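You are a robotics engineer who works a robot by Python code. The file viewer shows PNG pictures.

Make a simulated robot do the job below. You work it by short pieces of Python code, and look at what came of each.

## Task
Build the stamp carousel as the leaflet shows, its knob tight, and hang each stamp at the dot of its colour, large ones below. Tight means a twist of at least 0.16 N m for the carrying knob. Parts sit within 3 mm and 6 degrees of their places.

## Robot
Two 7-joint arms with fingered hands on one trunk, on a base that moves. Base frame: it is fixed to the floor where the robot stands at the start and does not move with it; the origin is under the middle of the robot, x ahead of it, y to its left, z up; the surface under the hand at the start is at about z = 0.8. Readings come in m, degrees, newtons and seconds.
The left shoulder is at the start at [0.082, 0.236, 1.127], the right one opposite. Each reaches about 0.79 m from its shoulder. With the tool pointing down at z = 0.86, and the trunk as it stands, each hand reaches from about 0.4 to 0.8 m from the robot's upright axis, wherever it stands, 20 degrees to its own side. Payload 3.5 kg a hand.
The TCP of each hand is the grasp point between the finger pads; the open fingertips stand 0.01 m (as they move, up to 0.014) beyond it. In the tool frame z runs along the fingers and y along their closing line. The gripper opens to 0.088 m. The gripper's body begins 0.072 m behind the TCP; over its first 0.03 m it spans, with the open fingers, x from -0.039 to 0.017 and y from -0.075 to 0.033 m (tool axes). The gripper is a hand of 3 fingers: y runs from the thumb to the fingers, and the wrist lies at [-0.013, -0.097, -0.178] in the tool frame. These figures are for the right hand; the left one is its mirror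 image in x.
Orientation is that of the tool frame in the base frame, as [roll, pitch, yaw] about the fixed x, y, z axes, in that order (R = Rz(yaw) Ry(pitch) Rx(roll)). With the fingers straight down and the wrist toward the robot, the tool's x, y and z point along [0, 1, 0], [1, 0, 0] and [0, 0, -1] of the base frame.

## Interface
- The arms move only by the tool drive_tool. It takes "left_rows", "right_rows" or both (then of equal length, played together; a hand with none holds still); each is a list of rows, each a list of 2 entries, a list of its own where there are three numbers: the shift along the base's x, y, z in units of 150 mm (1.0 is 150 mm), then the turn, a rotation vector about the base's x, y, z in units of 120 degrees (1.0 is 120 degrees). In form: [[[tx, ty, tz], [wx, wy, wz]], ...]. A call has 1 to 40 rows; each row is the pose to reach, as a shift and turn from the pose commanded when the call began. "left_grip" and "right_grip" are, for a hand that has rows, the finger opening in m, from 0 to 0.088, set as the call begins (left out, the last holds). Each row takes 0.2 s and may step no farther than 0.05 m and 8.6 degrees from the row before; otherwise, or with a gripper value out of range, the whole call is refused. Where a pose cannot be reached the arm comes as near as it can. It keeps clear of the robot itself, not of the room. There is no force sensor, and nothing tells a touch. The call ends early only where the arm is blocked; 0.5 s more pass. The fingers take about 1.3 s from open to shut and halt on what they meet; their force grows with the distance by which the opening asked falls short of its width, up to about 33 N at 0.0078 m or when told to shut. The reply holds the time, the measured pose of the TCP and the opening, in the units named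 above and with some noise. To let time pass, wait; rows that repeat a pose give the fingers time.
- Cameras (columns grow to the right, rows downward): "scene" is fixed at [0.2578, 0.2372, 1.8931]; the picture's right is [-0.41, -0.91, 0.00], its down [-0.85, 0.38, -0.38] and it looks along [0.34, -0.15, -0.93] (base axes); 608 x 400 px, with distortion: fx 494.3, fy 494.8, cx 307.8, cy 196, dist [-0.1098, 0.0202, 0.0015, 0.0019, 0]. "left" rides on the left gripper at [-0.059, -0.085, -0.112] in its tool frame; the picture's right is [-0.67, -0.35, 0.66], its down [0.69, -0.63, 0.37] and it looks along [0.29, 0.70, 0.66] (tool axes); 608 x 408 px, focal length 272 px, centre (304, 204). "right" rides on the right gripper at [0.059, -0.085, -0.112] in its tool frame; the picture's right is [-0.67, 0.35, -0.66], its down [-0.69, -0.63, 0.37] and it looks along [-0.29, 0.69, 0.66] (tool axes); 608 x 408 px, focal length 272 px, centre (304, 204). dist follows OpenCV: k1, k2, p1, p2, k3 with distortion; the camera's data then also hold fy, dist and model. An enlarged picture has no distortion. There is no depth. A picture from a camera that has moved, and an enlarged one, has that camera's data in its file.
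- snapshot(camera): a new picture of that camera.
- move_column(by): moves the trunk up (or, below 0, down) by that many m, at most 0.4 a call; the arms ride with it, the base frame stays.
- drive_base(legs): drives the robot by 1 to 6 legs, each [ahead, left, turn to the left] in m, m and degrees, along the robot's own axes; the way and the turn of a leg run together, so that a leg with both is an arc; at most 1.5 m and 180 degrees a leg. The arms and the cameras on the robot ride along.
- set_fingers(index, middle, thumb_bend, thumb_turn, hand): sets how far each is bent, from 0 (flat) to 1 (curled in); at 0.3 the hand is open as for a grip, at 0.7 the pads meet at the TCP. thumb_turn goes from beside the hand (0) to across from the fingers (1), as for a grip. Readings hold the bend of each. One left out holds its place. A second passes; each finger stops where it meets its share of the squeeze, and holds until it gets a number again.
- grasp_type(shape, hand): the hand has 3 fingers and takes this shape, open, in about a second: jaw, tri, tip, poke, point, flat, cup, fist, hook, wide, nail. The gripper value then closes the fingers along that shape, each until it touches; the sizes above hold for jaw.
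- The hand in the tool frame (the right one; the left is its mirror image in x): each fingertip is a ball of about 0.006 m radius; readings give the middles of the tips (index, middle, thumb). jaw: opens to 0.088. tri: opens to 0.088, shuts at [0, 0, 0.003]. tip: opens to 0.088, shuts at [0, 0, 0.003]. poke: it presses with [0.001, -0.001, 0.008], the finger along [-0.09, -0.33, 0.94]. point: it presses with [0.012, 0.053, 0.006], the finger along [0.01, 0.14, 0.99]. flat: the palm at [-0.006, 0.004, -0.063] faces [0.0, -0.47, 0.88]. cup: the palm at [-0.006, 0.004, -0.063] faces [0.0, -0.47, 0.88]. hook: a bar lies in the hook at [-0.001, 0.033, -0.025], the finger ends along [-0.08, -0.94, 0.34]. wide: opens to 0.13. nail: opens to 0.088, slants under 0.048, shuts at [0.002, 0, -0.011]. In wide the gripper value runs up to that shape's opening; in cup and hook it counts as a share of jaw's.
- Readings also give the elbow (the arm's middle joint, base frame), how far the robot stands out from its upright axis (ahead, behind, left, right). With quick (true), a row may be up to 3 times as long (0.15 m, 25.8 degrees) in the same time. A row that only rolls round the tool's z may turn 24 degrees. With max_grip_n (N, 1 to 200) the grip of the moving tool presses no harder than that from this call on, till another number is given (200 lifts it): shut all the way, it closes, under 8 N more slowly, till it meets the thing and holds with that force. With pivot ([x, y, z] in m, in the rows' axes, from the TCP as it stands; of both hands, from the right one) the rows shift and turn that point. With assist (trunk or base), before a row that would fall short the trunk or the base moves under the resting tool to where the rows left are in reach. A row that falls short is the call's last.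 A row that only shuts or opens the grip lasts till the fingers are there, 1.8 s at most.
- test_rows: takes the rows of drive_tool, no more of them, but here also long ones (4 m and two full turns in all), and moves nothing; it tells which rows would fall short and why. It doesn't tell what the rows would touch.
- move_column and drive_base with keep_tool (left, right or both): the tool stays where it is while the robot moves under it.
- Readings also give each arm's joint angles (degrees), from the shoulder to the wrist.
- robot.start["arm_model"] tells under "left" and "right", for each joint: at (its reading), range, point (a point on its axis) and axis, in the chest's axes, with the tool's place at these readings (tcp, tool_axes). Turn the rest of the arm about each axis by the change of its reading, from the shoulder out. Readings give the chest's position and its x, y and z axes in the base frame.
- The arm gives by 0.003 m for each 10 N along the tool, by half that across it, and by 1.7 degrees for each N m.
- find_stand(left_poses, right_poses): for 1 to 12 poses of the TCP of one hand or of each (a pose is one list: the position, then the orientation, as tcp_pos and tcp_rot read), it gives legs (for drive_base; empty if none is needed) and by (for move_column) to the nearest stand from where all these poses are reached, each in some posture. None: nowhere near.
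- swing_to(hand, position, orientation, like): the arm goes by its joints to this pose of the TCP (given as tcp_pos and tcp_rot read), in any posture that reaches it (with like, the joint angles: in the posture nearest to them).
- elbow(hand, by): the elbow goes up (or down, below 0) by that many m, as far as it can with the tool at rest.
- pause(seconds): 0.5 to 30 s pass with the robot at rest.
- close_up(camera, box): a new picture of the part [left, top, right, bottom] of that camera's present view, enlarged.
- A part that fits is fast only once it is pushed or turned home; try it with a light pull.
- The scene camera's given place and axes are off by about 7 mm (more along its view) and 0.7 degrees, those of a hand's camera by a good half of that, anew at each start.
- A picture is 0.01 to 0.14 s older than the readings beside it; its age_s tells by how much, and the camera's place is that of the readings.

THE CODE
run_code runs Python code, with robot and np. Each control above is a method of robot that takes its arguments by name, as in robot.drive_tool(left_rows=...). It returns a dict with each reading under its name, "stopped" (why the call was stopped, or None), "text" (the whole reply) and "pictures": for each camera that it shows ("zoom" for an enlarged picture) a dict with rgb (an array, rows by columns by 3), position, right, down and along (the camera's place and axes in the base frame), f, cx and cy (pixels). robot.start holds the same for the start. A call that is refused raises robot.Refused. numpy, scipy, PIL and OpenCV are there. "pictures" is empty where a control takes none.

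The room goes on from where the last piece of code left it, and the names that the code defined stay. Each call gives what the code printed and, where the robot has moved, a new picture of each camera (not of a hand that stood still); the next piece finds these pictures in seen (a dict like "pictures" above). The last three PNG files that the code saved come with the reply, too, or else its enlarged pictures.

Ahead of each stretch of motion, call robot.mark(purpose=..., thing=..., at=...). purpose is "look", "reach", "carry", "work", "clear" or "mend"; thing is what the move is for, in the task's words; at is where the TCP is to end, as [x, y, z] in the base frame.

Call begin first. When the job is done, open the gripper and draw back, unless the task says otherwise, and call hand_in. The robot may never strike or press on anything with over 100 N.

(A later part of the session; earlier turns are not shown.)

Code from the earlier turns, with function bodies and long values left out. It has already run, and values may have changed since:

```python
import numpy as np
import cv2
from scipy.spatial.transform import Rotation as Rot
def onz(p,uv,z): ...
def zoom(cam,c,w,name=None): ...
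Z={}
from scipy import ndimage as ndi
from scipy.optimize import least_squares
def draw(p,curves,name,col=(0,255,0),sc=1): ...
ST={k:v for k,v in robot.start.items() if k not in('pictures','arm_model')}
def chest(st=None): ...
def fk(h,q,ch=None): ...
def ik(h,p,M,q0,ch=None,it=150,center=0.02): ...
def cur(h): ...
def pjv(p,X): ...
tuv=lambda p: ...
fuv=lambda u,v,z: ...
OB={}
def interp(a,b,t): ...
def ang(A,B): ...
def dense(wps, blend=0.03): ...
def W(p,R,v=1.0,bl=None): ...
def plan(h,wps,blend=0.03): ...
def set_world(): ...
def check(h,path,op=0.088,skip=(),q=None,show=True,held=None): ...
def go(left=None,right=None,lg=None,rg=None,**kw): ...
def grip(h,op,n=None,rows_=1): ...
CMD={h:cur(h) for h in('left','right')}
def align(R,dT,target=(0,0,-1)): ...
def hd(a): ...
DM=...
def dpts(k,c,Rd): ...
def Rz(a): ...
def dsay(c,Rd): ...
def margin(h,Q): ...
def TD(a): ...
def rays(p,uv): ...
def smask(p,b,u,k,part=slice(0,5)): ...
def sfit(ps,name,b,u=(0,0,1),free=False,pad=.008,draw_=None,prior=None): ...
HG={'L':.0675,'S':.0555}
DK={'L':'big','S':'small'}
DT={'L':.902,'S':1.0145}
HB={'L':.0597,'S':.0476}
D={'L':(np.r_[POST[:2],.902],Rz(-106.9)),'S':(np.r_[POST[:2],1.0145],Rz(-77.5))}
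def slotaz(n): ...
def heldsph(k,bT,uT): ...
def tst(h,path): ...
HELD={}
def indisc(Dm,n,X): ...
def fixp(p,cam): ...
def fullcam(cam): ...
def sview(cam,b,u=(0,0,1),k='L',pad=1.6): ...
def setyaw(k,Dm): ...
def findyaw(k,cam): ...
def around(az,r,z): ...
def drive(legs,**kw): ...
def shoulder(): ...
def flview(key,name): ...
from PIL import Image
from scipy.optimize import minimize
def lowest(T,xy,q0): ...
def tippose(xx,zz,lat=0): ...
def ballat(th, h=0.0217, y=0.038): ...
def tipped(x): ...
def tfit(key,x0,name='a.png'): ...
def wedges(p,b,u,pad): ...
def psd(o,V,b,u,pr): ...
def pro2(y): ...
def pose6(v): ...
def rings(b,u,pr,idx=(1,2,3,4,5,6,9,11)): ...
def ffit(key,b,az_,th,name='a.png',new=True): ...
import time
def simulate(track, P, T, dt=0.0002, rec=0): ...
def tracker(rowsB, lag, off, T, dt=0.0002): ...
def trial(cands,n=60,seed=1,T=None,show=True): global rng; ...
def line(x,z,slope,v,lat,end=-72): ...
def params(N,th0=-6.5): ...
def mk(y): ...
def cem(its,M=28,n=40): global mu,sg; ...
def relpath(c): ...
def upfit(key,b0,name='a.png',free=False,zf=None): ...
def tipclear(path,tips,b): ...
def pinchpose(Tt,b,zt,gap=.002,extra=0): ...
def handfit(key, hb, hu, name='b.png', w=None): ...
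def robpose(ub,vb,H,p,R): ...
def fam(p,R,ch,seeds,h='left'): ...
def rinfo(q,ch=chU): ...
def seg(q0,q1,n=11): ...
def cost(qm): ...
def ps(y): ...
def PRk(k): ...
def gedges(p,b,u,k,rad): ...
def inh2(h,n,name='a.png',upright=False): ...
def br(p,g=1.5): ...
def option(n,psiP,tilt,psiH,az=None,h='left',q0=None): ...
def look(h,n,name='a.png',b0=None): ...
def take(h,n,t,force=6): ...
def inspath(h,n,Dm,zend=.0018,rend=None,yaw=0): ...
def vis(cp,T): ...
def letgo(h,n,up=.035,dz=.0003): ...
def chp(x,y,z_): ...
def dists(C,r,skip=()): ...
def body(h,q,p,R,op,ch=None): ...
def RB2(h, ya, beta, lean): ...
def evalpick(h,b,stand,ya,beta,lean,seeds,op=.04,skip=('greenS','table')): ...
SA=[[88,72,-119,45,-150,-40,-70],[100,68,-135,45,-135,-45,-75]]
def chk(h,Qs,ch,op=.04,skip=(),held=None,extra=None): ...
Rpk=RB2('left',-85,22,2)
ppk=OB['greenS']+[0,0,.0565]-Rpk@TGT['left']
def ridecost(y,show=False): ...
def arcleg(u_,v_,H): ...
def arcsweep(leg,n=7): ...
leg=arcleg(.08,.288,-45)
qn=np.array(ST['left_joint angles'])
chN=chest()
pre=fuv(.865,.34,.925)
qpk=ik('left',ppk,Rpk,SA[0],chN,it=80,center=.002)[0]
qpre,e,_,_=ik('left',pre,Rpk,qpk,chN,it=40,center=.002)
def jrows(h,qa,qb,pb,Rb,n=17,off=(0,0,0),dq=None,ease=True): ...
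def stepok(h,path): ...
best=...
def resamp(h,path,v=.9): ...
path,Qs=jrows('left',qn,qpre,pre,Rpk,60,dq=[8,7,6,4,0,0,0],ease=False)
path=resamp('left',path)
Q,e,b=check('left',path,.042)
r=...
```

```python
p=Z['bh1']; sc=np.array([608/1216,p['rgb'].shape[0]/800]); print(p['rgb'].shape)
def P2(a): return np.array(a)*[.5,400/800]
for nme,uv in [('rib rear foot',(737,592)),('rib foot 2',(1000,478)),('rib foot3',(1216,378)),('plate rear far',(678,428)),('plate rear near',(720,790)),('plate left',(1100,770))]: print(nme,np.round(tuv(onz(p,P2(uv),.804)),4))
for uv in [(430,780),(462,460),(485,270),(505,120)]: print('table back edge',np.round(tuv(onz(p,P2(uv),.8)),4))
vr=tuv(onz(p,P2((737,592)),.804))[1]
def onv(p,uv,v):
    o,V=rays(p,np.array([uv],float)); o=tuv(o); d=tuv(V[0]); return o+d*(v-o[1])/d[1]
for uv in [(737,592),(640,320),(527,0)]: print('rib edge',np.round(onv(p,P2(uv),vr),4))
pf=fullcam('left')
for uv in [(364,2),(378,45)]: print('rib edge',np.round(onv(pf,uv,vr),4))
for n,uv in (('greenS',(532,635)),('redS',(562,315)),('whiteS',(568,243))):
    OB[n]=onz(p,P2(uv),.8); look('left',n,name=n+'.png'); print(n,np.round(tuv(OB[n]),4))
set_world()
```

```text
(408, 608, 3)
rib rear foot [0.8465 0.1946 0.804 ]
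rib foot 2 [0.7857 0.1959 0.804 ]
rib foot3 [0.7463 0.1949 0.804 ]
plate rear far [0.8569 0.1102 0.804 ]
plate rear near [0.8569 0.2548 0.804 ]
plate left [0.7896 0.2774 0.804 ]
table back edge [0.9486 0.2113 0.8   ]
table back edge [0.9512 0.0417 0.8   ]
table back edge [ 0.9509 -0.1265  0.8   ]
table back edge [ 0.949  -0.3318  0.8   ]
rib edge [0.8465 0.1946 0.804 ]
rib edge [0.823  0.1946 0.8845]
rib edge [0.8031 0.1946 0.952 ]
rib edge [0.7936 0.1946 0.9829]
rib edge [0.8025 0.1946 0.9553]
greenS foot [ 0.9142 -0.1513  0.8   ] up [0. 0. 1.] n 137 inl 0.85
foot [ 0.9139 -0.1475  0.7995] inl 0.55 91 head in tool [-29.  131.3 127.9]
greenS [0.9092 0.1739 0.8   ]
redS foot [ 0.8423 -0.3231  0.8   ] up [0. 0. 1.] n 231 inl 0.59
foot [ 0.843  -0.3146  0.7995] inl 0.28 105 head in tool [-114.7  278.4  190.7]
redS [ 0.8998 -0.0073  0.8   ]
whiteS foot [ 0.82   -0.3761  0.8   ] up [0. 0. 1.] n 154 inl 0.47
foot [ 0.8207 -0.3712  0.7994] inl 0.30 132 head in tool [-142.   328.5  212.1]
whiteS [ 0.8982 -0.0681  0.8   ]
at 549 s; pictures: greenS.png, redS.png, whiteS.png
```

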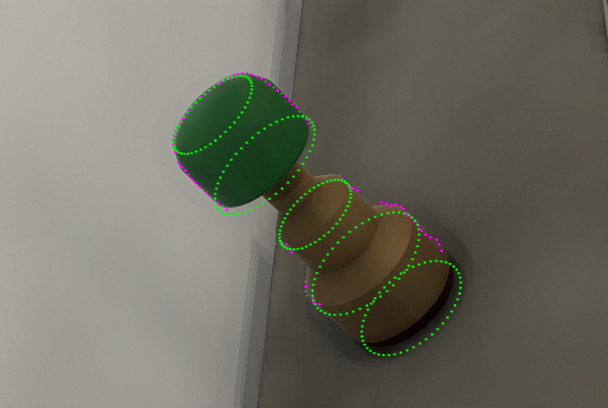

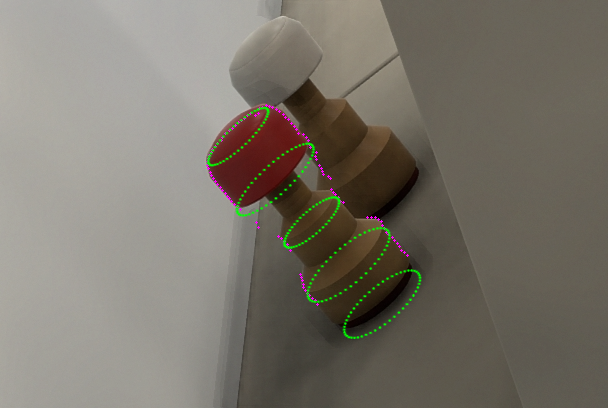

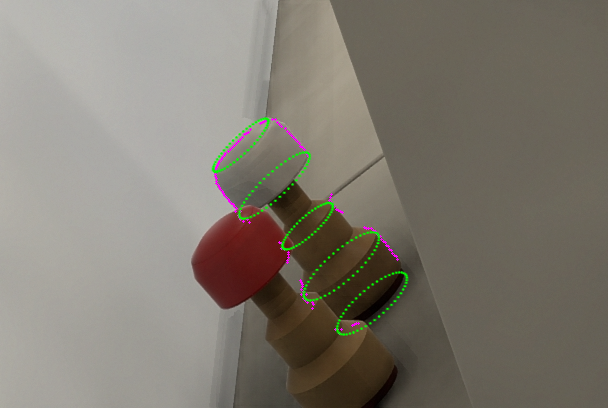

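```python
OB['greenS']=np.array([.9142,-.1513,.8]); u0=np.array([0,0,1.]); p=Z['g1']=sview('left',OB['greenS'],u0,'S',1.3)
def gedges(p,b,u,k,rad,dark=None):
    im=cv2.GaussianBlur(p['rgb'].astype(np.float32),(0,0),1.0); m=smask(p,b,u,k)>0; g=ndi.gaussian_filter(m.astype(float),2.5); gy,gx=np.gradient(g); px=p['f']/np.linalg.norm(b+u*.04-p['position']); ts=np.arange(-rad*px,rad*px,.5); pts=[]
    for c in cv2.findContours(m.astype(np.uint8),cv2.RETR_EXTERNAL,cv2.CHAIN_APPROX_NONE)[0]:
        for x,y in c[::max(1,int(px*.0009)),0]:
            n_=-np.array([gx[y,x],gy[y,x]]); n_/=np.linalg.norm(n_)+1e-9
            if not(12<x<m.shape[1]-12 and 12<y<m.shape[0]-12): continue
            pr=np.log(8+np.array([ndi.map_coordinates(im[...,j],[y+ts*n_[1],x+ts*n_[0]],order=1,mode='nearest') for j in range(3)]).T); gr=np.linalg.norm(np.gradient(pr,axis=0),axis=1); j=int(np.argmax(gr[2:-2]))+2
            ins=np.exp(pr[max(0,j-7)])-8; col=ins.max()>14 and ins.min()<.68*ins.max()
            if gr[j]>.012 and (ins.max()>48 or col) and not(ins[1]>ins[0]*1.12 and ins[2]>ins[0]*1.05 and ins[2]>.8*ins[1] and ins[2]<ins[1]*1.05): pts.append([x+.5+ts[j]*n_[0],y+.5+ts[j]*n_[1]])
    return np.array(pts).reshape(-1,2)
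def pro3(y):
    rf_,hf,hc,hb_,hh,ht=y
    return np.array([[0,0],[rf_-.001,0],[rf_-.001,.003],[rf_,.003],[rf_,hf],[.009,hc],[.009,hb_],[.0044,hb_+.0034],[.0044,hh],[.0126,hh],[.0126,ht-.0084],[.0116,ht-.0049],[.0099,ht-.0019],[.006,ht-.0004],[0,ht]])
y0=np.array([.0134,.0157,.0208,.0323,.0486,.0664]); e=gedges(p,OB['greenS'],u0,'S',.002); o,V=rays(p,e)
s=least_squares(lambda v:np.r_[psd(o,V,v[:3],u0,pro3(v[3:]))*1000,(v[3:]-y0)*300,(v[2]-.8)*1000],np.r_[OB['greenS'],y0],x_scale=.001,loss='cauchy',f_scale=.25); print(np.round(s.x,4),np.round(tuv(s.x[:3]),4),np.mean(np.abs(s.fun)<.25),len(e))
q=dict(p); q['rgb']=br(p,1.6) if False else (255*np.clip(p['rgb']/255*1.6,0,1)).astype(np.uint8)
for a in e: cv2.circle(q['rgb'],(int(a[0]),int(a[1])),0,(255,0,255),-1)
draw(q,rings(s.x[:3],u0,pro3(s.x[3:]),(1,3,4,5,6,9,12)),'a.png',sc=2); ySm=s.x[3:]; bG=s.x[:3]
```

```text
[ 0.9148 -0.1531  0.7999  0.0135  0.0146  0.0204  0.0305  0.0471  0.0636] [0.912  0.169  0.7999] 0.7096774193548387 148
at 549 s; pictures: a.png
```

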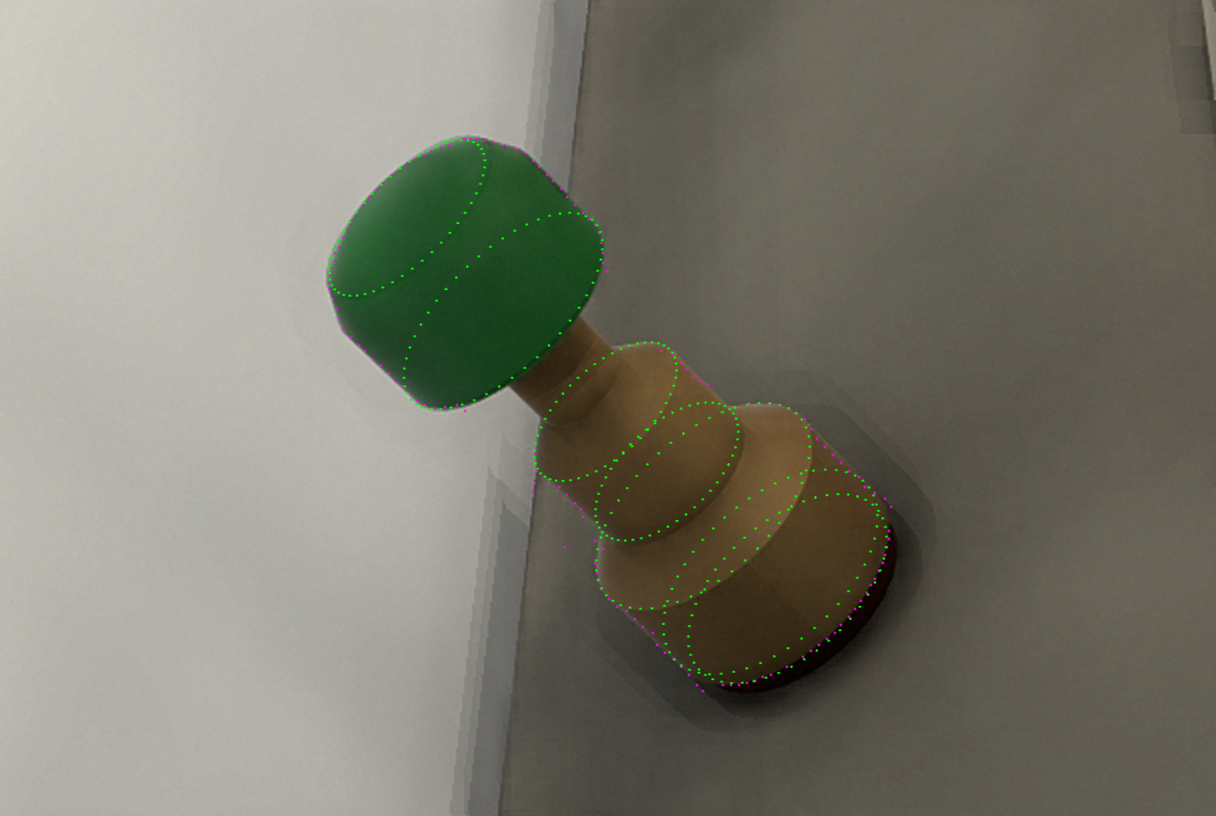

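```python
_PRk0=PRk
def PRk(k):
    if k=='S': return np.array([[0,0],[.0125,0],[.0125,.003],[.0135,.003],[.0135,.016],[.009,.0215],[.009,.032],[.0044,.0354],[.0044,.0486],[.0126,.0486],[.0126,.0585],[.0116,.061],[.0104,.0635],[.006,.0648],[0,.0652]])
    return _PRk0(k)
OB['greenS']=fuv(.911,.1705,.8); OB['redS']=fuv(.902,-.015,.8); OB['whiteS']=fuv(.899,-.073,.8); set_world()
STRUT=[np.array([.8465,.804]),np.array([.785,1.012]),(-.06,.196)]; WALL=.953; qn=np.array(ST['left_joint angles']); res=[]
def farpose(h,n,ya,beta,lean,hc=.0553):
    R=RB2(h,ya,beta,lean); return OB[n]+[0,0,hc]-R@np.array([.001 if h=='left' else -.001,0,.003]),R
for ya in (-92,-88,-84,-80):
    for beta in (12,15,18,21):
        for lean in (-4,0,4,8):
            pg,Rg=farpose('left','greenS',ya,beta,lean); Q,e,b=check('left',[interp(CMD['left'],(pg,Rg),f) for f in (.5,1)][-2:],.04,skip=('greenS','table'),show=False)
            _,e,b=check('left',[(pg,Rg)],.04,skip=('greenS','table'),q=Q[-1],show=False); res.append((beta,b[0][1][0] if e<.0005 else -1,ya,lean,np.round(Q[-1]),b[:2]))
for be in (12,15,18,21):
    for r_ in sorted([a for a in res if a[0]==be],key=lambda a:-a[1])[:2]: print(r_)
print('hang'); 
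for ya in (21,36):
    R=RB2('left',ya,8,0); pi=around(291,.045,1.026); q,e,_,P=ik('left',pi,R,[135,70,-110,120,-125,100,-60],it=80,center=.003); print(ya,np.round(q),e,np.round(tuv(P[3]),2),check('left',[(pi,R)],.038,skip=('small',),q=q,show=False)[2][:3])
```

```text
(12, -0.005, -80, 8, array([  90.,   62., -133.,   30., -140.,  -53.,  -59.]), [('leaflet', (-0.005, 0, 22)), ('bwall', (0.002, 0, 11))])
(12, -0.006, -84, 4, array([  90.,   62., -132.,   31., -141.,  -53.,  -64.]), [('leaflet', (-0.006, 0, 22)), ('bwall', (0.005, 0, 11))])
(15, 0.003, -80, 8, array([  90.,   64., -131.,   35., -138.,  -49.,  -66.]), [('leaflet', (0.003, 0, 22)), ('bwall', (0.004, 0, 11))])
(15, 0.001, -84, 4, array([  90.,   64., -130.,   35., -139.,  -50.,  -70.]), [('leaflet', (0.001, 0, 22)), ('bwall', (0.007, 0, 11))])
(18, 0.009, -84, 4, array([  89.,   66., -128.,   38., -136.,  -48.,  -76.]), [('leaflet', (0.009, 0, 22)), ('bwall', (0.01, 0, 11))])
(18, 0.008, -88, 0, array([  89.,   66., -128.,   37., -136.,  -49.,  -80.]), [('leaflet', (0.008, 0, 22)), ('bwall', (0.013, 0, 11))])
(21, 0.015, -88, 0, array([  88.,   67., -126.,   39., -133.,  -49.,  -85.]), [('bwall', (0.015, 0, 11)), ('leaflet', (0.015, 0, 22))])
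(21, 0.014, -92, -4, array([  87.,   67., -125.,   37., -133.,  -51.,  -89.]), [('leaflet', (0.014, 0, 22)), ('bwall', (0.018, 0, 11))])
hang
21 [ 141.   50. -120.  109. -118.  124.  -71.] 1.8872045960856444e-06 [0.51 0.29 1.32] [('purpleS', (0.006, 0, 5)), ('knob', (0.014, 0, 7)), ('collar', (0.024, 0, 4))]
36 [ 139.   47. -122.  101. -113.  131.  -67.] 2.233654006881329e-06 [0.51 0.27 1.31] [('knob', (0.008, 0, 4)), ('purpleS', (0.012, 0, 5)), ('collar', (0.018, 0, 1))]
at 549 s; pictures: none, as the robot has not moved
```

```python
pg,Rg=farpose('left','greenS',-87,21,.5,hc=.0548)
path=plan('left',[W(pg-Rg[:,2]*.04+fuv(-.004,.008,0),Rg,.7,.02),W(pg,Rg,.35)]); Q,e,b=check('left',path,.042,skip=('table',)); Q,e,b=check('left',path,.042,skip=('greenS','table'))
if tst('left',path) and b[0][1][0]>.01:
    robot.mark(purpose='reach',thing='small green stamp',at=[float(a) for a in pg]); r=go(left=path); print(np.round(tuv(ST['left_elbow']),3),ST['trunk travel left (down, up)'])
    t=look('left','greenS'); x,R=cur('left'); print('pinch centre in tool',np.round((OB['greenS']+[0,0,.0548]-x)@R*1000,1),[np.round(tuv(x+R@np.array(a)-OB['greenS']),4) for a in ST['left_fingertips']])
    print(chk('left',[np.array(ST['left_joint angles'])],chest(),skip=('greenS','table')))
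```

```text
left rows 9 ikerr 0.0000 0.0 q end [  87.   68. -122.   40. -136.  -47.  -84.] max step 5.0
  q min [  87.   68. -130.   40. -145.  -49.  -87.] max [ 101.   99. -122.   67. -136.  -43.  -84.]
  clear [('greenS', (0.003, 7, 0)), ('leaflet', (0.005, 5, 16)), ('bwall', (0.014, 8, 11)), ('greenS_f', (0.023, 8, 2)), ('strut', (0.046, 8, 16))]
left rows 9 ikerr 0.0000 0.0 q end [  87.   68. -122.   40. -136.  -47.  -84.] max step 5.0
  q min [  87.   68. -130.   40. -145.  -49.  -87.] max [ 101.   99. -122.   67. -136.  -43.  -84.]
  clear [('leaflet', (0.005, 5, 16)), ('bwall', (0.014, 8, 11)), ('strut', (0.046, 8, 16)), ('lwall', (0.075, 0, 18)), ('sill', (0.136, 0, 26))]
   every row is in reach
at 549 s; pictures: scene
```

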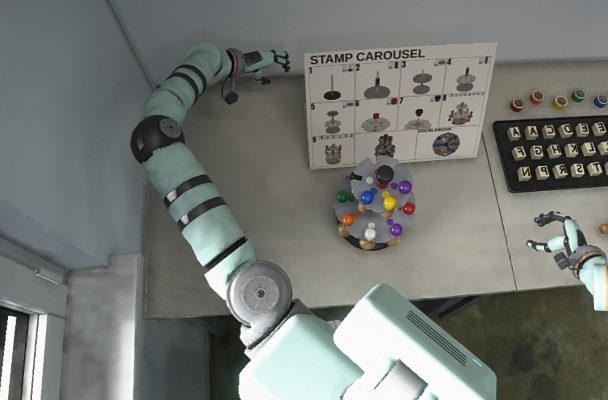

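```python
best=None
for b1 in (28,34):
  for dz in (.012,.016,.02):
    for du in (-.002,.002):
        R1=RB2('left',-87,b1,.5); v1=pg+fuv(du-.008,.07,dz+.008); v2=pg+fuv(du,.012,dz)
        path=plan('left',[W(v1,R1,.7,.02),W(v2,RB2('left',-87,(b1+21)/2+2,.5),.45,.006),W(pg,Rg,.2)]); dn=[(a[0],a[1]) for a in dense([CMD['left']+(1,)]+[W(*a) for a in path],.001)][::4]+[path[-1]]
        Q,e,b=check('left',dn,.042,skip=('table',),show=False); bb=dict(b); sc=min(bb['leaflet'][0],bb['bwall'][0],bb['greenS'][0]*2.2)
        if best is None or sc>best[0]: best=(sc,b1,dz,du,b,path)
print(best[:5]); path=best[5]; print(len(path))
if tst('left',path) and best[0]>.01:
    robot.mark(purpose='reach',thing='small green stamp',at=[float(a) for a in pg]); r=go(left=path); print(np.round(tuv(ST['left_elbow']),3),ST['trunk travel left (down, up)'])
    t=look('left','greenS'); x,R=cur('left'); print('pinch centre in tool',np.round((OB['greenS']+[0,0,.0548]-x)@R*1000,1),[np.round(tuv(x+R@np.array(a)-OB['greenS']),4) for a in ST['left_fingertips']])
    print(chk('left',[np.array(ST['left_joint angles'])],chest(),skip=('greenS','table')))
```

```text
(0.0088, 28, 0.02, -0.002, [('greenS', (0.004, 67, 0)), ('bwall', (0.014, 71, 11)), ('leaflet', (0.015, 71, 23)), ('greenS_f', (0.023, 71, 2)), ('strut', (0.046, 71, 16))])
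11
   every row is in reach
at 549 s; pictures: scene
```

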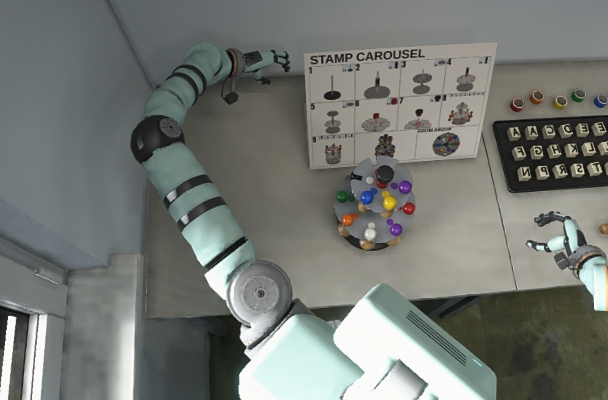

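```python
robot.mark(purpose='reach',thing='small green stamp',at=[float(a) for a in pg]); r=go(left=path,lg=.046); print(np.round(tuv(ST['left_elbow']),3),ST['trunk travel left (down, up)'])
t=look('left','greenS'); x,R=cur('left'); print('pinch centre in tool',np.round((OB['greenS']+[0,0,.0548]-x)@R*1000,1),[np.round(tuv(x+R@np.array(a)-OB['greenS']),4) for a in ST['left_fingertips']])
print(chk('left',[np.array(ST['left_joint angles'])],chest(),skip=('greenS','table')))
```

```text
left t 552.1 at [ 0.9131 -0.1487  0.8567] err mm [-0.2  1.6 -0.9] deg [-0.31  0.18  0.1 ] open 0.0451 q [88.6, 68.8, -125.5, 42.1, -132.6, -46.5, -86.3]
[0.613 0.398 1.113] [-0.181, 0.274]
greenS foot [ 0.9109 -0.1503  0.8   ] up [0. 0. 1.] n 144 inl 0.72
foot [ 0.9119 -0.152   0.7979] inl 0.70 151 head in tool [-1.3  2.1  3.4]
pinch centre in tool [-1.3  2.3  2.9] [array([ 0.007 , -0.0249,  0.0639]), array([ 0.0195, -0.0183,  0.0644]), array([-0.0093,  0.0272,  0.0439])]
[('bwall', (0.015, 0, 11)), ('leaflet', (0.017, 0, 23)), ('strut', (0.05, 0, 16)), ('redS', (0.146, 0, 0))]
at 552 s; pictures: scene, left, a.png
```

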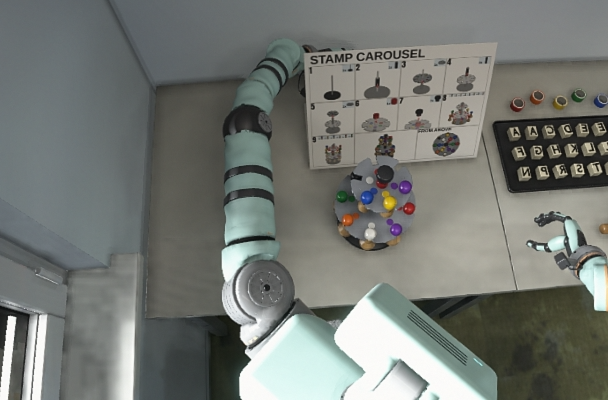

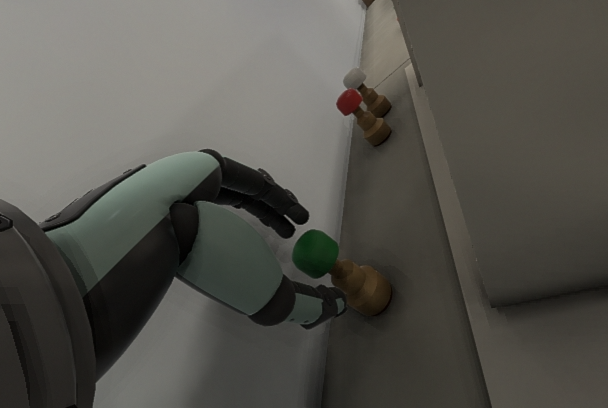

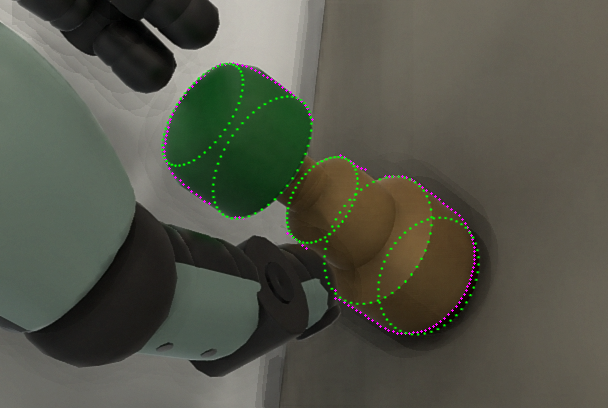

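```python
for n in ('redS','whiteS'):
    b_,_=sfit([sview('left',OB[n],k='S',pad=1.5)],n,OB[n]); print(np.round(tuv(b_),4)); OB[n]=b_
pf=fullcam('left'); 
for uv in [(420,86),(405,68),(491,306)]: print(np.round(tuv(onz(pf,uv,.804)),4))
set_world(); p0,R0=CMD['left']
r=go(left=[(p0+R0@[-.0022,.001,.0003],R0)],lg=.035,max_grip_n=6); t=look('left','greenS',name='c.png')
if -.0002<t[0]<.0018 and abs(t[1])<.0035:
    grip('left',0.0,6); OB.pop('greenS'); set_world(); x,R=cur('left'); uT=R[2].copy(); HELD['left']=(np.array([t[0],.001,t[2]])-uT*.0565,uT); b,u=inh2('left','greenS')
    hb,hu=HELD['left']; print('tips (h,r)',[np.round([(np.array(a)-hb)@hu,np.linalg.norm(np.cross(np.array(a)-hb,hu))],4) for a in ST['left_fingertips']])
```

```text
redS foot [ 0.8389 -0.3213  0.8   ] up [0. 0. 1.] n 190 inl 0.61
[ 0.8982 -0.015   0.8   ]
whiteS foot [ 0.8167 -0.3738  0.8   ] up [0. 0. 1.] n 139 inl 0.54
[ 0.8953 -0.072   0.8   ]
[ 0.8451 -0.0563  0.804 ]
[ 0.8559 -0.1385  0.804 ]
[0.8441 0.1931 0.804 ]
left t 552.8 at [ 0.9119 -0.1502  0.8561] err mm [ 0.7  1.3 -1.6] deg [-0.31  0.18  0.1 ] open 0.0354 q [89.0, 69.0, -125.5, 43.1, -132.8, -45.6, -87.0]
greenS foot [ 0.9126 -0.1502  0.8   ] up [0. 0. 1.] n 126 inl 0.73
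foot [ 0.9133 -0.1511  0.7992] inl 0.50 153 head in tool [1.3 0.8 0.7]
left t 553.9 at [ 0.912  -0.1502  0.856 ] err mm [ 0.8  1.3 -1.7] deg [-0.31  0.18  0.1 ] open 0.0205 q [89.0, 69.0, -125.5, 43.1, -132.8, -45.7, -86.9]
[[-0.0042, 0.0162, 0.0023], [0.0103, 0.0168, 0.003], [0.0007, -0.0169, 0.0035]] [0.6, 0.6, 0.61, 1.0]
  head in tool mm [-0.   1.2  1.8] lean 4.5 foot [ 0.914  -0.1559  0.7995] inl 0.72 156
tips (h,r) [array([0.0596, 0.015 ]), array([0.0585, 0.0185]), array([0.0485, 0.0168])]
at 554 s; pictures: scene, left, c.png, a.png
```

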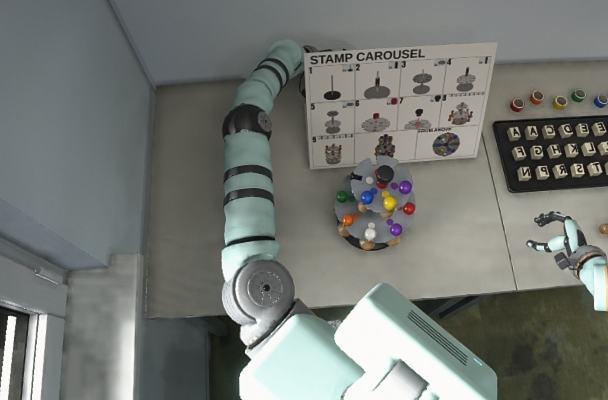

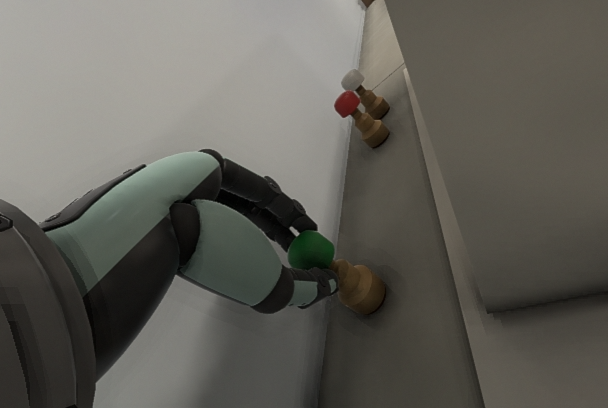

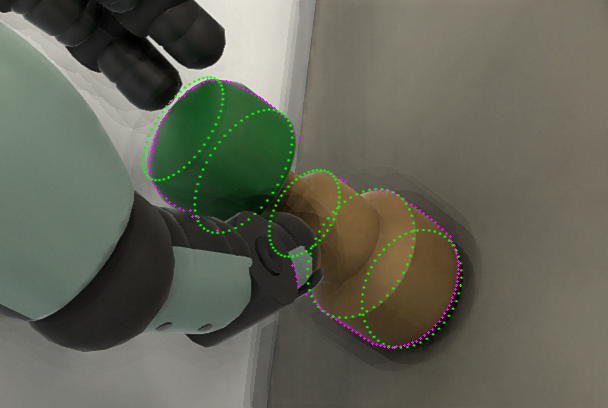

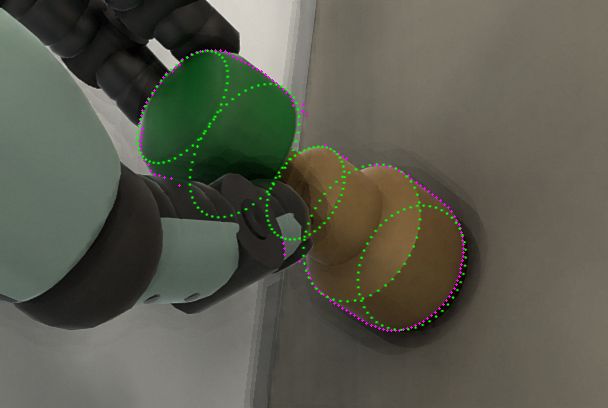

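```python
from scipy.interpolate import CubicSpline
Ds=findyaw('S','scene'); print(slotaz('greenS'))
hb,hu=HELD['left']; p0,R0=CMD['left']; qn=np.array(ST['left_joint angles']); chN=chest()
def hangR(h,ya,tilt=6.):
    # hand with the closing line at azimuth ya and the held stamp upright but for `tilt` degrees, which levels the pinch
    R=align(TD(ya),HELD[h][1],(0,0,1)); return Rot.from_rotvec(-np.cross(hd(ya),[0,0,1.])*np.radians(tilt)).as_matrix()@R
Rh=hangR('left',slotaz('greenS')-270+10); print('closing line z',Rh[2,1],'stamp up',Rh@hu)
pT=hb+hu*HB['S']; ph=around(slotaz('greenS'),.079,DT['S']+.005)-Rh@pT
qh,e,_,_=ik('left',ph,Rh,[139,47,-122,101,-113,131,-67],it=80,center=.003); print(np.round(qh),e)
ex1=p0+fuv(-.002,.006,.010); ex2=p0+fuv(-.015,.09,.016); R2_=RB2('left',-87,25,.5)
q1=ik('left',ex1,R0,qn,it=30,center=.002)[0]; q2=ik('left',ex2,R2_,q1,it=30,center=.002)[0]
def spl(QV,n=25):
    QV=np.array(QV); d=np.r_[0,np.cumsum(np.linalg.norm(np.diff(QV,axis=0),axis=1)**.7)]; return CubicSpline(d/d[-1],QV,bc_type='natural')(np.linspace(0,1,n))
def pathcost(h,QV,held,show=False,n=21,ch=None,skip=('table',),want=.03,ends=(2,2)):
    Qs=spl(QV,n); ch=ch or chest(); c=0; tl=0; L_=0; last=None; cl=(9,)
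    for i,q in enumerate(Qs):
        x,R,P,A=fk(h,q,ch); C,r=body(h,q,x,R,.04 if held is None else .02,ch)
        if held is not None: hs=heldsph('S',*held); C=np.r_[C,x+hs[0]@R.T]; r=np.r_[r,hs[1]]; t_=np.degrees(np.arccos((R@held[1])[2])); tl=max(tl,t_); c+=.0015*max(0,t_-15)**2/n*10
        dd=dists(C,r,skip); k=min(dd,key=lambda a:dd[a].min()); d=dd[k].min(); w_=want if ends[0]<=i<n-ends[1] else .012; c+=(max(0,w_-d)*100)**2*2
        if 0<i<n-1 and d<cl[0]: cl=(round(d,3),k,i,int(dd[k].argmin()))
        if last is not None: L_+=max(np.linalg.norm(x-last[0])/.046,ang(R,last[1])/8)
        last=(x,R)
    c+=L_*.3+.05*(np.maximum(0,10-margin(h,Qs))**2).sum()+.004*np.abs(np.diff(Qs,axis=0)).sum()
    if show: print('cost %.1f rows %.1f tilt %.0f'%(c,L_,tl),cl,'margin',np.round(margin(h,Qs).min())); print(np.round([tuv(fk(h,q,ch)[0]) for q in Qs[::2]],2).tolist())
    return c
va=ik('left',fuv(.79,.37,.97),RB2('left',-70,25,0),q2,it=40,center=.002)[0]; vb=np.array([130,85,-115,100,-125,60,-85.]); print(np.round(q2),np.round(va))
y0=np.r_[va,vb]; t0=time.time(); f=lambda z:pathcost('left',[q2,*(y0+z*8).reshape(2,7),qh],(hb,hu))
s=minimize(f,np.zeros(14),method='L-BFGS-B',options=dict(maxfun=1100,eps=.02)); VV=(y0+s.x*8).reshape(2,7); print(np.round(VV),time.time()-t0); pathcost('left',[q2,*VV,qh],(hb,hu),True)
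```

```text
score 1.4 yaw 236
too few dots ['purple']
296.0
closing line z 0.19347021494362268 stamp up [0.0846 0.0614 0.9945]
[ 139.   42. -125.   93. -115.  131.  -71.] 2.0999543154808612e-06
[  87.   84. -121.   56. -130.  -49.  -97.] [  77.  127.  -96.  105. -160.  -16.  -90.]
[[  82.  109.  -91.   85. -153.  -12.  -91.]
 [ 135.   89. -112.  102. -131.   63.  -94.]] 21.63793158531189
cost 9.7 rows 19.7 tilt 32 (np.float64(0.029), 'bwall', 6, 27) margin 11.0
[[0.89, 0.26, 0.87], [0.89, 0.3, 0.9], [0.9, 0.31, 0.96], [0.9, 0.29, 1.04], [0.89, 0.24, 1.1], [0.86, 0.18, 1.14], [0.8, 0.12, 1.15], [0.75, 0.08, 1.14], [0.69, 0.07, 1.11], [0.64, 0.08, 1.07], [0.58, 0.09, 1.03]]
at 554 s; pictures: 1452_zoom.png, 1453_zoom.png
```

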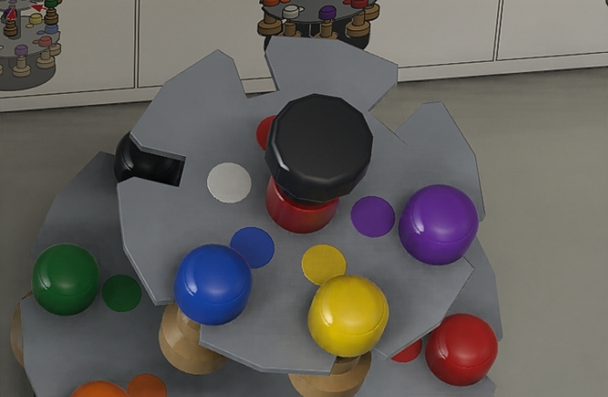

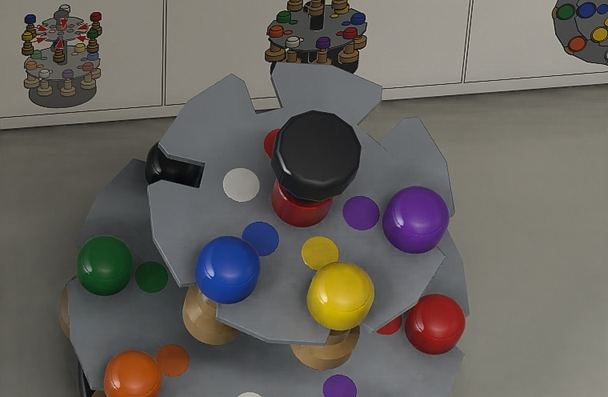

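```python
HU2=dict(red=0,orange=11,yellow=23,green=68,blue=112,purple=137)
def disc(k,cam,D0=None,name=None,rads=(.005,.0025,.0012)):
    kk=DK[k]; c,Rd=D0 or D[k]; c=np.array(c,float); cols=DM[kk]['cols']; fc=fullcam(cam); uv=pjv(fc,dpts(kk,c,Rd)); ok=(uv>5).all(1)&(uv<[603,403 if cam!='scene' else 395]).all(1)&((dpts(kk,c,Rd)-fc['position'])@fc['along']>.02)
    if ok.sum()<2: print('disc out of view'); return None
    lo,hi=uv[ok].min(0),uv[ok].max(0); p=fixp(zoom(cam,(lo+hi)/2,min(600,max(102,(hi[0]-lo[0])+70,((hi[1]-lo[1])+60)*1.5))),cam); Z['disc']=p
    im=cv2.GaussianBlur(p['rgb'],(0,0),.8); hsv=cv2.cvtColor(im,cv2.COLOR_RGB2HSV).astype(float); imf=im.astype(np.float32); H_,W_=im.shape[:2]; a=np.linspace(0,2*np.pi,48,endpoint=False); E=np.c_[np.cos(a),np.sin(a),0*a]; c0=c.copy()
    for rad in rads:
        ts=np.linspace(-rad,rad,41); ts=ts[ts>-.0065]; pts=[]; idx=[]
        for i,(n,X) in enumerate(zip(cols,dpts(kk,c,Rd))):
            if not ok[i]: continue
            for e in E@Rd.T:
                U=pjv(p,X+np.outer(.0074+ts,e))
                if (U<2).any() or (U>[W_-3,H_-3]).any(): continue
                pr=np.array([ndi.map_coordinates(imf[...,j],[U[:,1]-.5,U[:,0]-.5],order=1) for j in range(3)]).T; gr=np.linalg.norm(np.gradient(np.log(8+pr),axis=0),axis=1); j=int(np.argmax(gr[2:-2]))+2
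                d=U[-1]-U[0]; d/=np.linalg.norm(d); pi_=np.clip(U[j]-3.5*d,0,[W_-1,H_-1]).astype(int); po=np.clip(U[j]+3.5*d,0,[W_-1,H_-1]).astype(int); hi_,ho=hsv[pi_[1],pi_[0]],hsv[po[1],po[0]]
                if ho[1]>60 or ho[2]<35: continue
                good=(hi_[1]<60 and hi_[2]>1.2*ho[2]) if n=='white' else (hi_[2]<.6*ho[2] and hi_[1]<90) if n=='black' else (abs((hi_[0]-HU2[n]+90)%180-90)<10 and hi_[1]>75)
                if good: pts.append(U[j]); idx.append(i)
        if len(set(idx))<2 or len(pts)<25: print('too few dot edges'); return None
        o,V=rays(p,np.array(pts)); idx=np.array(idx)
        def un(x): return c+x[:3],Rot.from_rotvec(x[3:]).as_matrix()@Rd
        def res(x):
            c2,R2=un(x); nz=R2[:,2]; P=o+V*(((c2-o)@nz)/(V@nz))[:,None]; return np.r_[(np.linalg.norm(P-dpts(kk,c2,R2)[idx],axis=1)-.0074)*1000,np.tile(R2[:2,2]*15,20),np.full(10,(c2[2]-DT[k])*50)]
        s=least_squares(res,np.zeros(6),x_scale=[.001]*3+[.01]*3,loss='cauchy',f_scale=rad*120); c,Rd=un(s.x)
    inl=np.abs(s.fun[:len(idx)])<.25; print({cols[i]:int((inl&(idx==i)).sum()) for i in sorted(set(idx))},'inl %.2f'%inl.mean(),end=' '); dsay(c,Rd)
    if name:
        q=dict(p); q['rgb']=p['rgb'].copy(); cv=[X+.0074*E[::2]@Rd.T for X in dpts(kk,c,Rd)]
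        if k=='S': cv+=[np.concatenate([np.linspace(c+Rd@Rz(60*i)@[a0,b0,0],c+Rd@Rz(60*i)@[a1,b1,0],6) for (a0,b0),(a1,b1) in (((.055,-.0056),(.0405,-.0055)),((.0405,-.0055),(.0405,.0055)),((.0405,.0055),(.055,.0056)))]) for i in range(6)]
        draw(q,cv,name)
    return c,Rd
D['S']=(D['S'][0],Rz(231)); Ds=disc('S','scene',name='a.png'); setyaw('S',Ds); DL=disc('L','scene',name='b.png'); print(slotaz('greenS'))
Rh=hangR('left',slotaz('greenS')-270+10); ph=around(slotaz('greenS'),.079,DT['S']+.005)-Rh@pT; qh,e,_,_=ik('left',ph,Rh,qh,it=80,center=.003)
def front(QV):
    X=np.array([tuv(fk('left',q)[0]) for q in spl(QV,21)[4:]]); return (np.maximum(0,np.minimum(X[:,0]-.74,.33-X[:,1]))**2).sum()*1500
y0=np.r_[[78,112,-88,98,-150,-5,-92],[128,95,-108,118,-130,65,-90.]]; f=lambda z:pathcost('left',[q2,*(y0+z*8).reshape(2,7),qh],(hb,hu))+front([q2,*(y0+z*8).reshape(2,7),qh])
s=minimize(f,np.zeros(14),method='L-BFGS-B',options=dict(maxfun=1800,eps=.02)); VV=(y0+s.x*8).reshape(2,7); print(np.round(VV),front([q2,*VV,qh])); pathcost('left',[q2,*VV,qh],(hb,hu),True)
```

```text
{'purple': 40, 'red': 14, 'white': 38, 'blue': 33, 'yellow': 17} inl 0.78 centre [ 0.5449 -0.0464  1.0147] yaw -129.1 normal [0.0002 0.0016 1.    ] tilt 0.09
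{'white': 25, 'purple': 20, 'red': 5, 'green': 23, 'orange': 24} inl 0.56 centre [ 0.5456 -0.0468  0.9007] yaw 144.8 normal [0.0007 0.0008 1.    ] tilt 0.06
290.92629874856163
[[  61.  106. -104.   71. -152.  -10.  -95.]
 [ 149.  103.  -87.  133. -131.   59. -100.]] 12.059770001941045
cost 21.9 rows 41.1 tilt 44 (np.float64(0.018), 'small', 19, 27) margin 10.0
[[0.89, 0.26, 0.87], [0.89, 0.45, 0.8], [0.89, 0.55, 0.81], [0.9, 0.47, 0.89], [0.88, 0.28, 1.04], [0.73, 0.15, 1.24], [0.56, 0.11, 1.33], [0.48, 0.09, 1.31], [0.49, 0.06, 1.24], [0.54, 0.06, 1.13], [0.58, 0.08, 1.03]]
at 554 s; pictures: a.png, b.png
```

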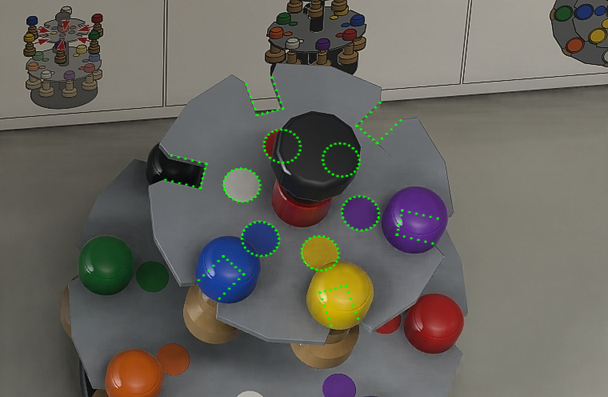

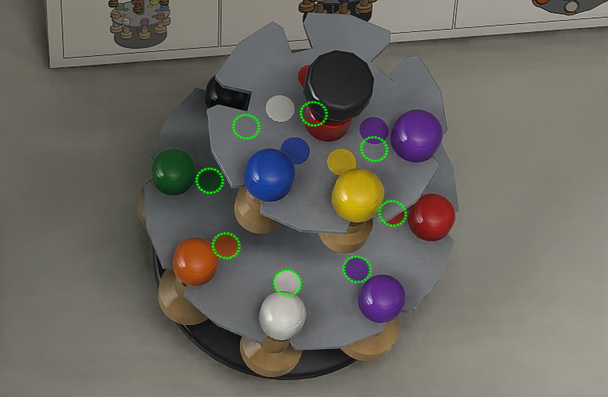

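```python
def upR(h,ya,tilt=0): return hangR(h,ya,tilt)
for pos,ya in [((.86,.33,.91),-70),((.83,.35,.93),-50),((.79,.36,.96),-30),((.74,.34,.99),-15),((.70,.27,1.03),0),((.66,.15,1.05),15)]:
    R=upR('left',ya); print(pos,ya)
    for sd in ([90,90,-120,70,-145,-35,-85],[115,85,-115,85,-135,35,-85]):
        q,e,ea,P=ik('left',fuv(*pos),R,sd,it=60,center=.002); print('    ',np.round(q),'%.4f'%e,np.round(tuv(P[3]),2),chk('left',[q],chN,held=heldsph('S',hb,hu))[0])
```

```text
(0.86, 0.33, 0.91) -70
     [ 116.  103. -141.   81. -163.  -23.  -78.] 0.0000 [0.55 0.55 1.19] ('table', (0.047, 0, 27))
     [ 117.  103. -142.   81. -162.  -23.  -78.] 0.0000 [0.55 0.55 1.19] ('table', (0.047, 0, 27))
(0.83, 0.35, 0.93) -50
     [ 105.  117. -118.  103. -124.   17. -133.] 0.0000 [0.51 0.6  1.19] ('lwall', (0.005, 0, 18))
     [ 108.  117. -121.  103. -124.   18. -134.] 0.0000 [0.51 0.6  1.18] ('lwall', (0.004, 0, 18))
(0.79, 0.36, 0.96) -30
     [ 122.  125. -124.  120. -154.   55. -117.] 0.0000 [0.48 0.63 1.17] ('lwall', (-0.021, 0, 18))
     [ 115.  124. -119.  120. -154.   54. -114.] 0.0000 [0.48 0.63 1.18] ('lwall', (-0.018, 0, 18))
(0.74, 0.34, 0.99) -15
     [ 106.  120. -102.  133. -163.   87. -108.] 0.0000 [0.5  0.61 1.19] ('lwall', (-0.003, 0, 18))
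     [ 105.  120. -101.  133. -162.   87. -108.] 0.0000 [0.5  0.61 1.19] ('lwall', (-0.002, 0, 18))
(0.7, 0.27, 1.03) 0
     [ 143.   97. -130.  130. -163.  120. -101.] 0.0000 [0.55 0.52 1.24] ('leaflet', (0.038, 0, 27))
     [ 143.   97. -130.  130. -163.  120. -101.] 0.0000 [0.55 0.52 1.24] ('leaflet', (0.038, 0, 27))
(0.66, 0.15, 1.05) 15
     [ 140.   62. -125.  109. -140.  128.  -86.] 0.0000 [0.54 0.35 1.3 ] ('small', (0.051, 0, 2))
     [ 142.   61. -127.  109. -138.  125.  -85.] 0.0000 [0.54 0.34 1.31] ('small', (0.051, 0, 2))
at 554 s; pictures: none, as the robot has not moved
```

```python
y0=np.r_[[82,109,-91,85,-153,-12,-91],[135,89,-112,102,-131,63,-94.]]; f=lambda z:pathcost('left',[q2,*(y0+z*8).reshape(2,7),qh],(hb,hu),skip=(),want=.033)
s=minimize(f,np.zeros(14),method='L-BFGS-B',options=dict(maxfun=900,eps=.02)); VV=(y0+s.x*8).reshape(2,7); print(np.round(VV)); pathcost('left',[q2,*VV,qh],(hb,hu),True,skip=())
def splpath(h,QV,pa,Ra,pb,Rb,n=80):
    Qs=spl(QV,n); xa,Ra_,_,_=fk(h,Qs[0]); xb,Rb_,_,_=fk(h,Qs[-1]); out=[]; ra=Rot.from_matrix(Ra@Ra_.T).as_rotvec(); rb=Rot.from_matrix(Rb@Rb_.T).as_rotvec()
    for f_,q in zip(np.linspace(0,1,n),Qs):
        x,R,_,_=fk(h,q); out.append((x+(pa-xa)*(1-f_)+(pb-xb)*f_,Rot.from_rotvec(ra*(1-f_)+rb*f_).as_matrix()@R))
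    return out
mainp=splpath('left',[q2,*VV,qh],ex2,R2_,ph,Rh)
wps=[W(ex1,R0,.25,.005)]+[W(*a,.9 if 0<i<72 else .55,.02) for i,a in list(enumerate(mainp))[:-1:4]]+[W(ph,Rh,.45)]
path=plan('left',wps); print(len(path),stepok('left',path)); Q,e,b=check('left',path[2:],.02,held=heldsph('S',hb,hu))
pi=around(slotaz('greenS'),.045,DT['S']+.004)-Rh@pT; check('left',[(pi,Rh)],.038,skip=('small',),q=Q[-1])
print(tst('left',path+[(pi,Rh)]))
```

```text
[[  82.  108.  -91.   85. -153.  -12.  -91.]
 [ 135.   89. -112.  101. -132.   63.  -95.]]
cost 9.3 rows 19.0 tilt 31 (np.float64(0.021), 'table', 1, 27) margin 11.0
[[0.89, 0.26, 0.87], [0.89, 0.29, 0.9], [0.89, 0.3, 0.96], [0.89, 0.28, 1.03], [0.89, 0.24, 1.09], [0.86, 0.18, 1.14], [0.81, 0.12, 1.16], [0.75, 0.08, 1.15], [0.7, 0.07, 1.11], [0.64, 0.07, 1.07], [0.58, 0.08, 1.03]]
30 (np.float64(0.04012647880245844), np.float64(6.984351836508373))
left rows 28 ikerr 0.0000 0.0 q end [ 135.   45. -117.   96. -126.  137.  -76.] max step 12.0
  q min [  87.   45. -124.   52. -152.  -47. -102.] max [ 135.  109.  -94.  102. -126.  137.  -76.]
  clear [('table', (0.008, 0, 27)), ('small', (0.009, 27, 1)), ('bwall', (0.025, 0, 11)), ('leaflet', (0.027, 0, 16)), ('lwall', (0.038, 7, 18))]
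left rows 1 ikerr 0.0000 0.0 q end [ 137.   48. -116.  105. -124.  138.  -70.] max step 0
  q min [ 137.   48. -116.  105. -124.  138.  -70.] max [ 137.   48. -116.  105. -124.  138.  -70.]
  clear [('knob', (0.008, 0, 4)), ('purpleS', (0.009, 0, 5)), ('collar', (0.02, 0, 1)), ('post', (0.021, 0, 4)), ('purpleS_f', (0.032, 0, 2))]
   every row is in reach
True
at 554 s; pictures: scene
```

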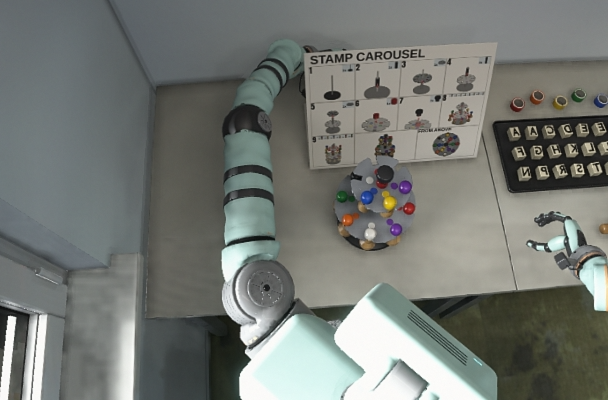

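```python
robot.mark(purpose='carry',thing='small green stamp',at=[float(a) for a in pi])
r=go(left=plan('left',[W(ex1,R0,.25,.005),W(ex2,R2_,.6)])); b,u=inh2('left','greenS','b.png'); hb2,hu2=HELD['left']; c=hb2+hu2*HG['S']
print('tips (h,r)',[np.round([(np.array(a)-hb2)@hu2,np.linalg.norm(np.cross(np.array(a)-hb2,hu2))],4) for a in ST['left_fingertips']],np.round(hu2,3),np.round(hu,3))
if abs(c[0]-.0005)<.002 and ST['left_opening']>.014 and np.degrees(np.arccos(hu2@hu))<12:
    hb,hu=hb2,hu2; Rh=hangR('left',slotaz('greenS')-270+10,tilt=min(6,np.degrees(np.arcsin(abs(hu[1])))/2)); pT=hb+hu*HB['S']; ph=around(slotaz('greenS'),.081,DT['S']+.005)-Rh@pT
    mainp=splpath('left',[q2,*VV,qh],ex2,R2_,ph,Rh)
    path=plan('left',[W(*a,1 if i<72 else .6,.02) for i,a in list(enumerate(mainp))[4:-1:4]]+[W(ph,Rh,.45)]); Q,e,b=check('left',path,.02,held=heldsph('S',hb,hu))
    if tst('left',path) and b[0][1][0]>.006:
        r=go(left=path); Dm=disc('S','left',name='c.png'); b,u=inh2('left','greenS')
        if Dm is not None: print(np.round(indisc(Dm,'greenS',b+u*HB['S'])*1000,1))
```

```text
left t 555.6 at [ 0.9267 -0.0614  0.8732] err mm [-1.2  0.4 -0.5] deg [-0.02  0.4  -0.1 ] open 0.0202 q [87.1, 84.9, -121.7, 56.8, -130.1, -49.1, -96.5]
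  head in tool mm [0.9 1.4 2.5] lean 11.6 foot [ 0.9306 -0.0744  0.8172] inl 0.77 131
tips (h,r) [array([0.0595, 0.0158]), array([0.0582, 0.0166]), array([0.0502, 0.0175])] [-0.058  0.236 -0.97 ] [-0.044  0.295 -0.955]
left rows 24 ikerr 0.0000 0.0 q end [ 133.   48. -114.   96. -127.  136.  -75.] max step 18.0
  q min [  87.   48. -122.   58. -153.  -48. -107.] max [ 133.  109.  -90.  102. -127.  136.  -75.]
  clear [('small', (0.01, 23, 1)), ('table', (0.015, 0, 27)), ('bwall', (0.029, 4, 27)), ('leaflet', (0.032, 5, 10)), ('lwall', (0.039, 5, 18))]
   every row is in reach
left t 561.5 at [ 0.5741 -0.1225  1.0295] err mm [ 0.5  1.1 -0.2] deg [-0.31  0.02  0.01] open 0.0201 q [130.2, 49.6, -109.3, 97.6, -133.0, 141.7, -76.8]
{'green': 5, 'blue': 5, 'yellow': 15} inl 0.69 centre [ 0.5457 -0.0466  1.015 ] yaw -129.0 normal [0.0002 0.0003 1.    ] tilt 0.02
  head in tool mm [1.3 2.1 2.7] lean 1.5 foot [ 0.5741 -0.1199  0.9715] inl 0.73 131
[79.4  1.3  4.1]
at 562 s; pictures: scene, left, b.png, c.png, a.png
```

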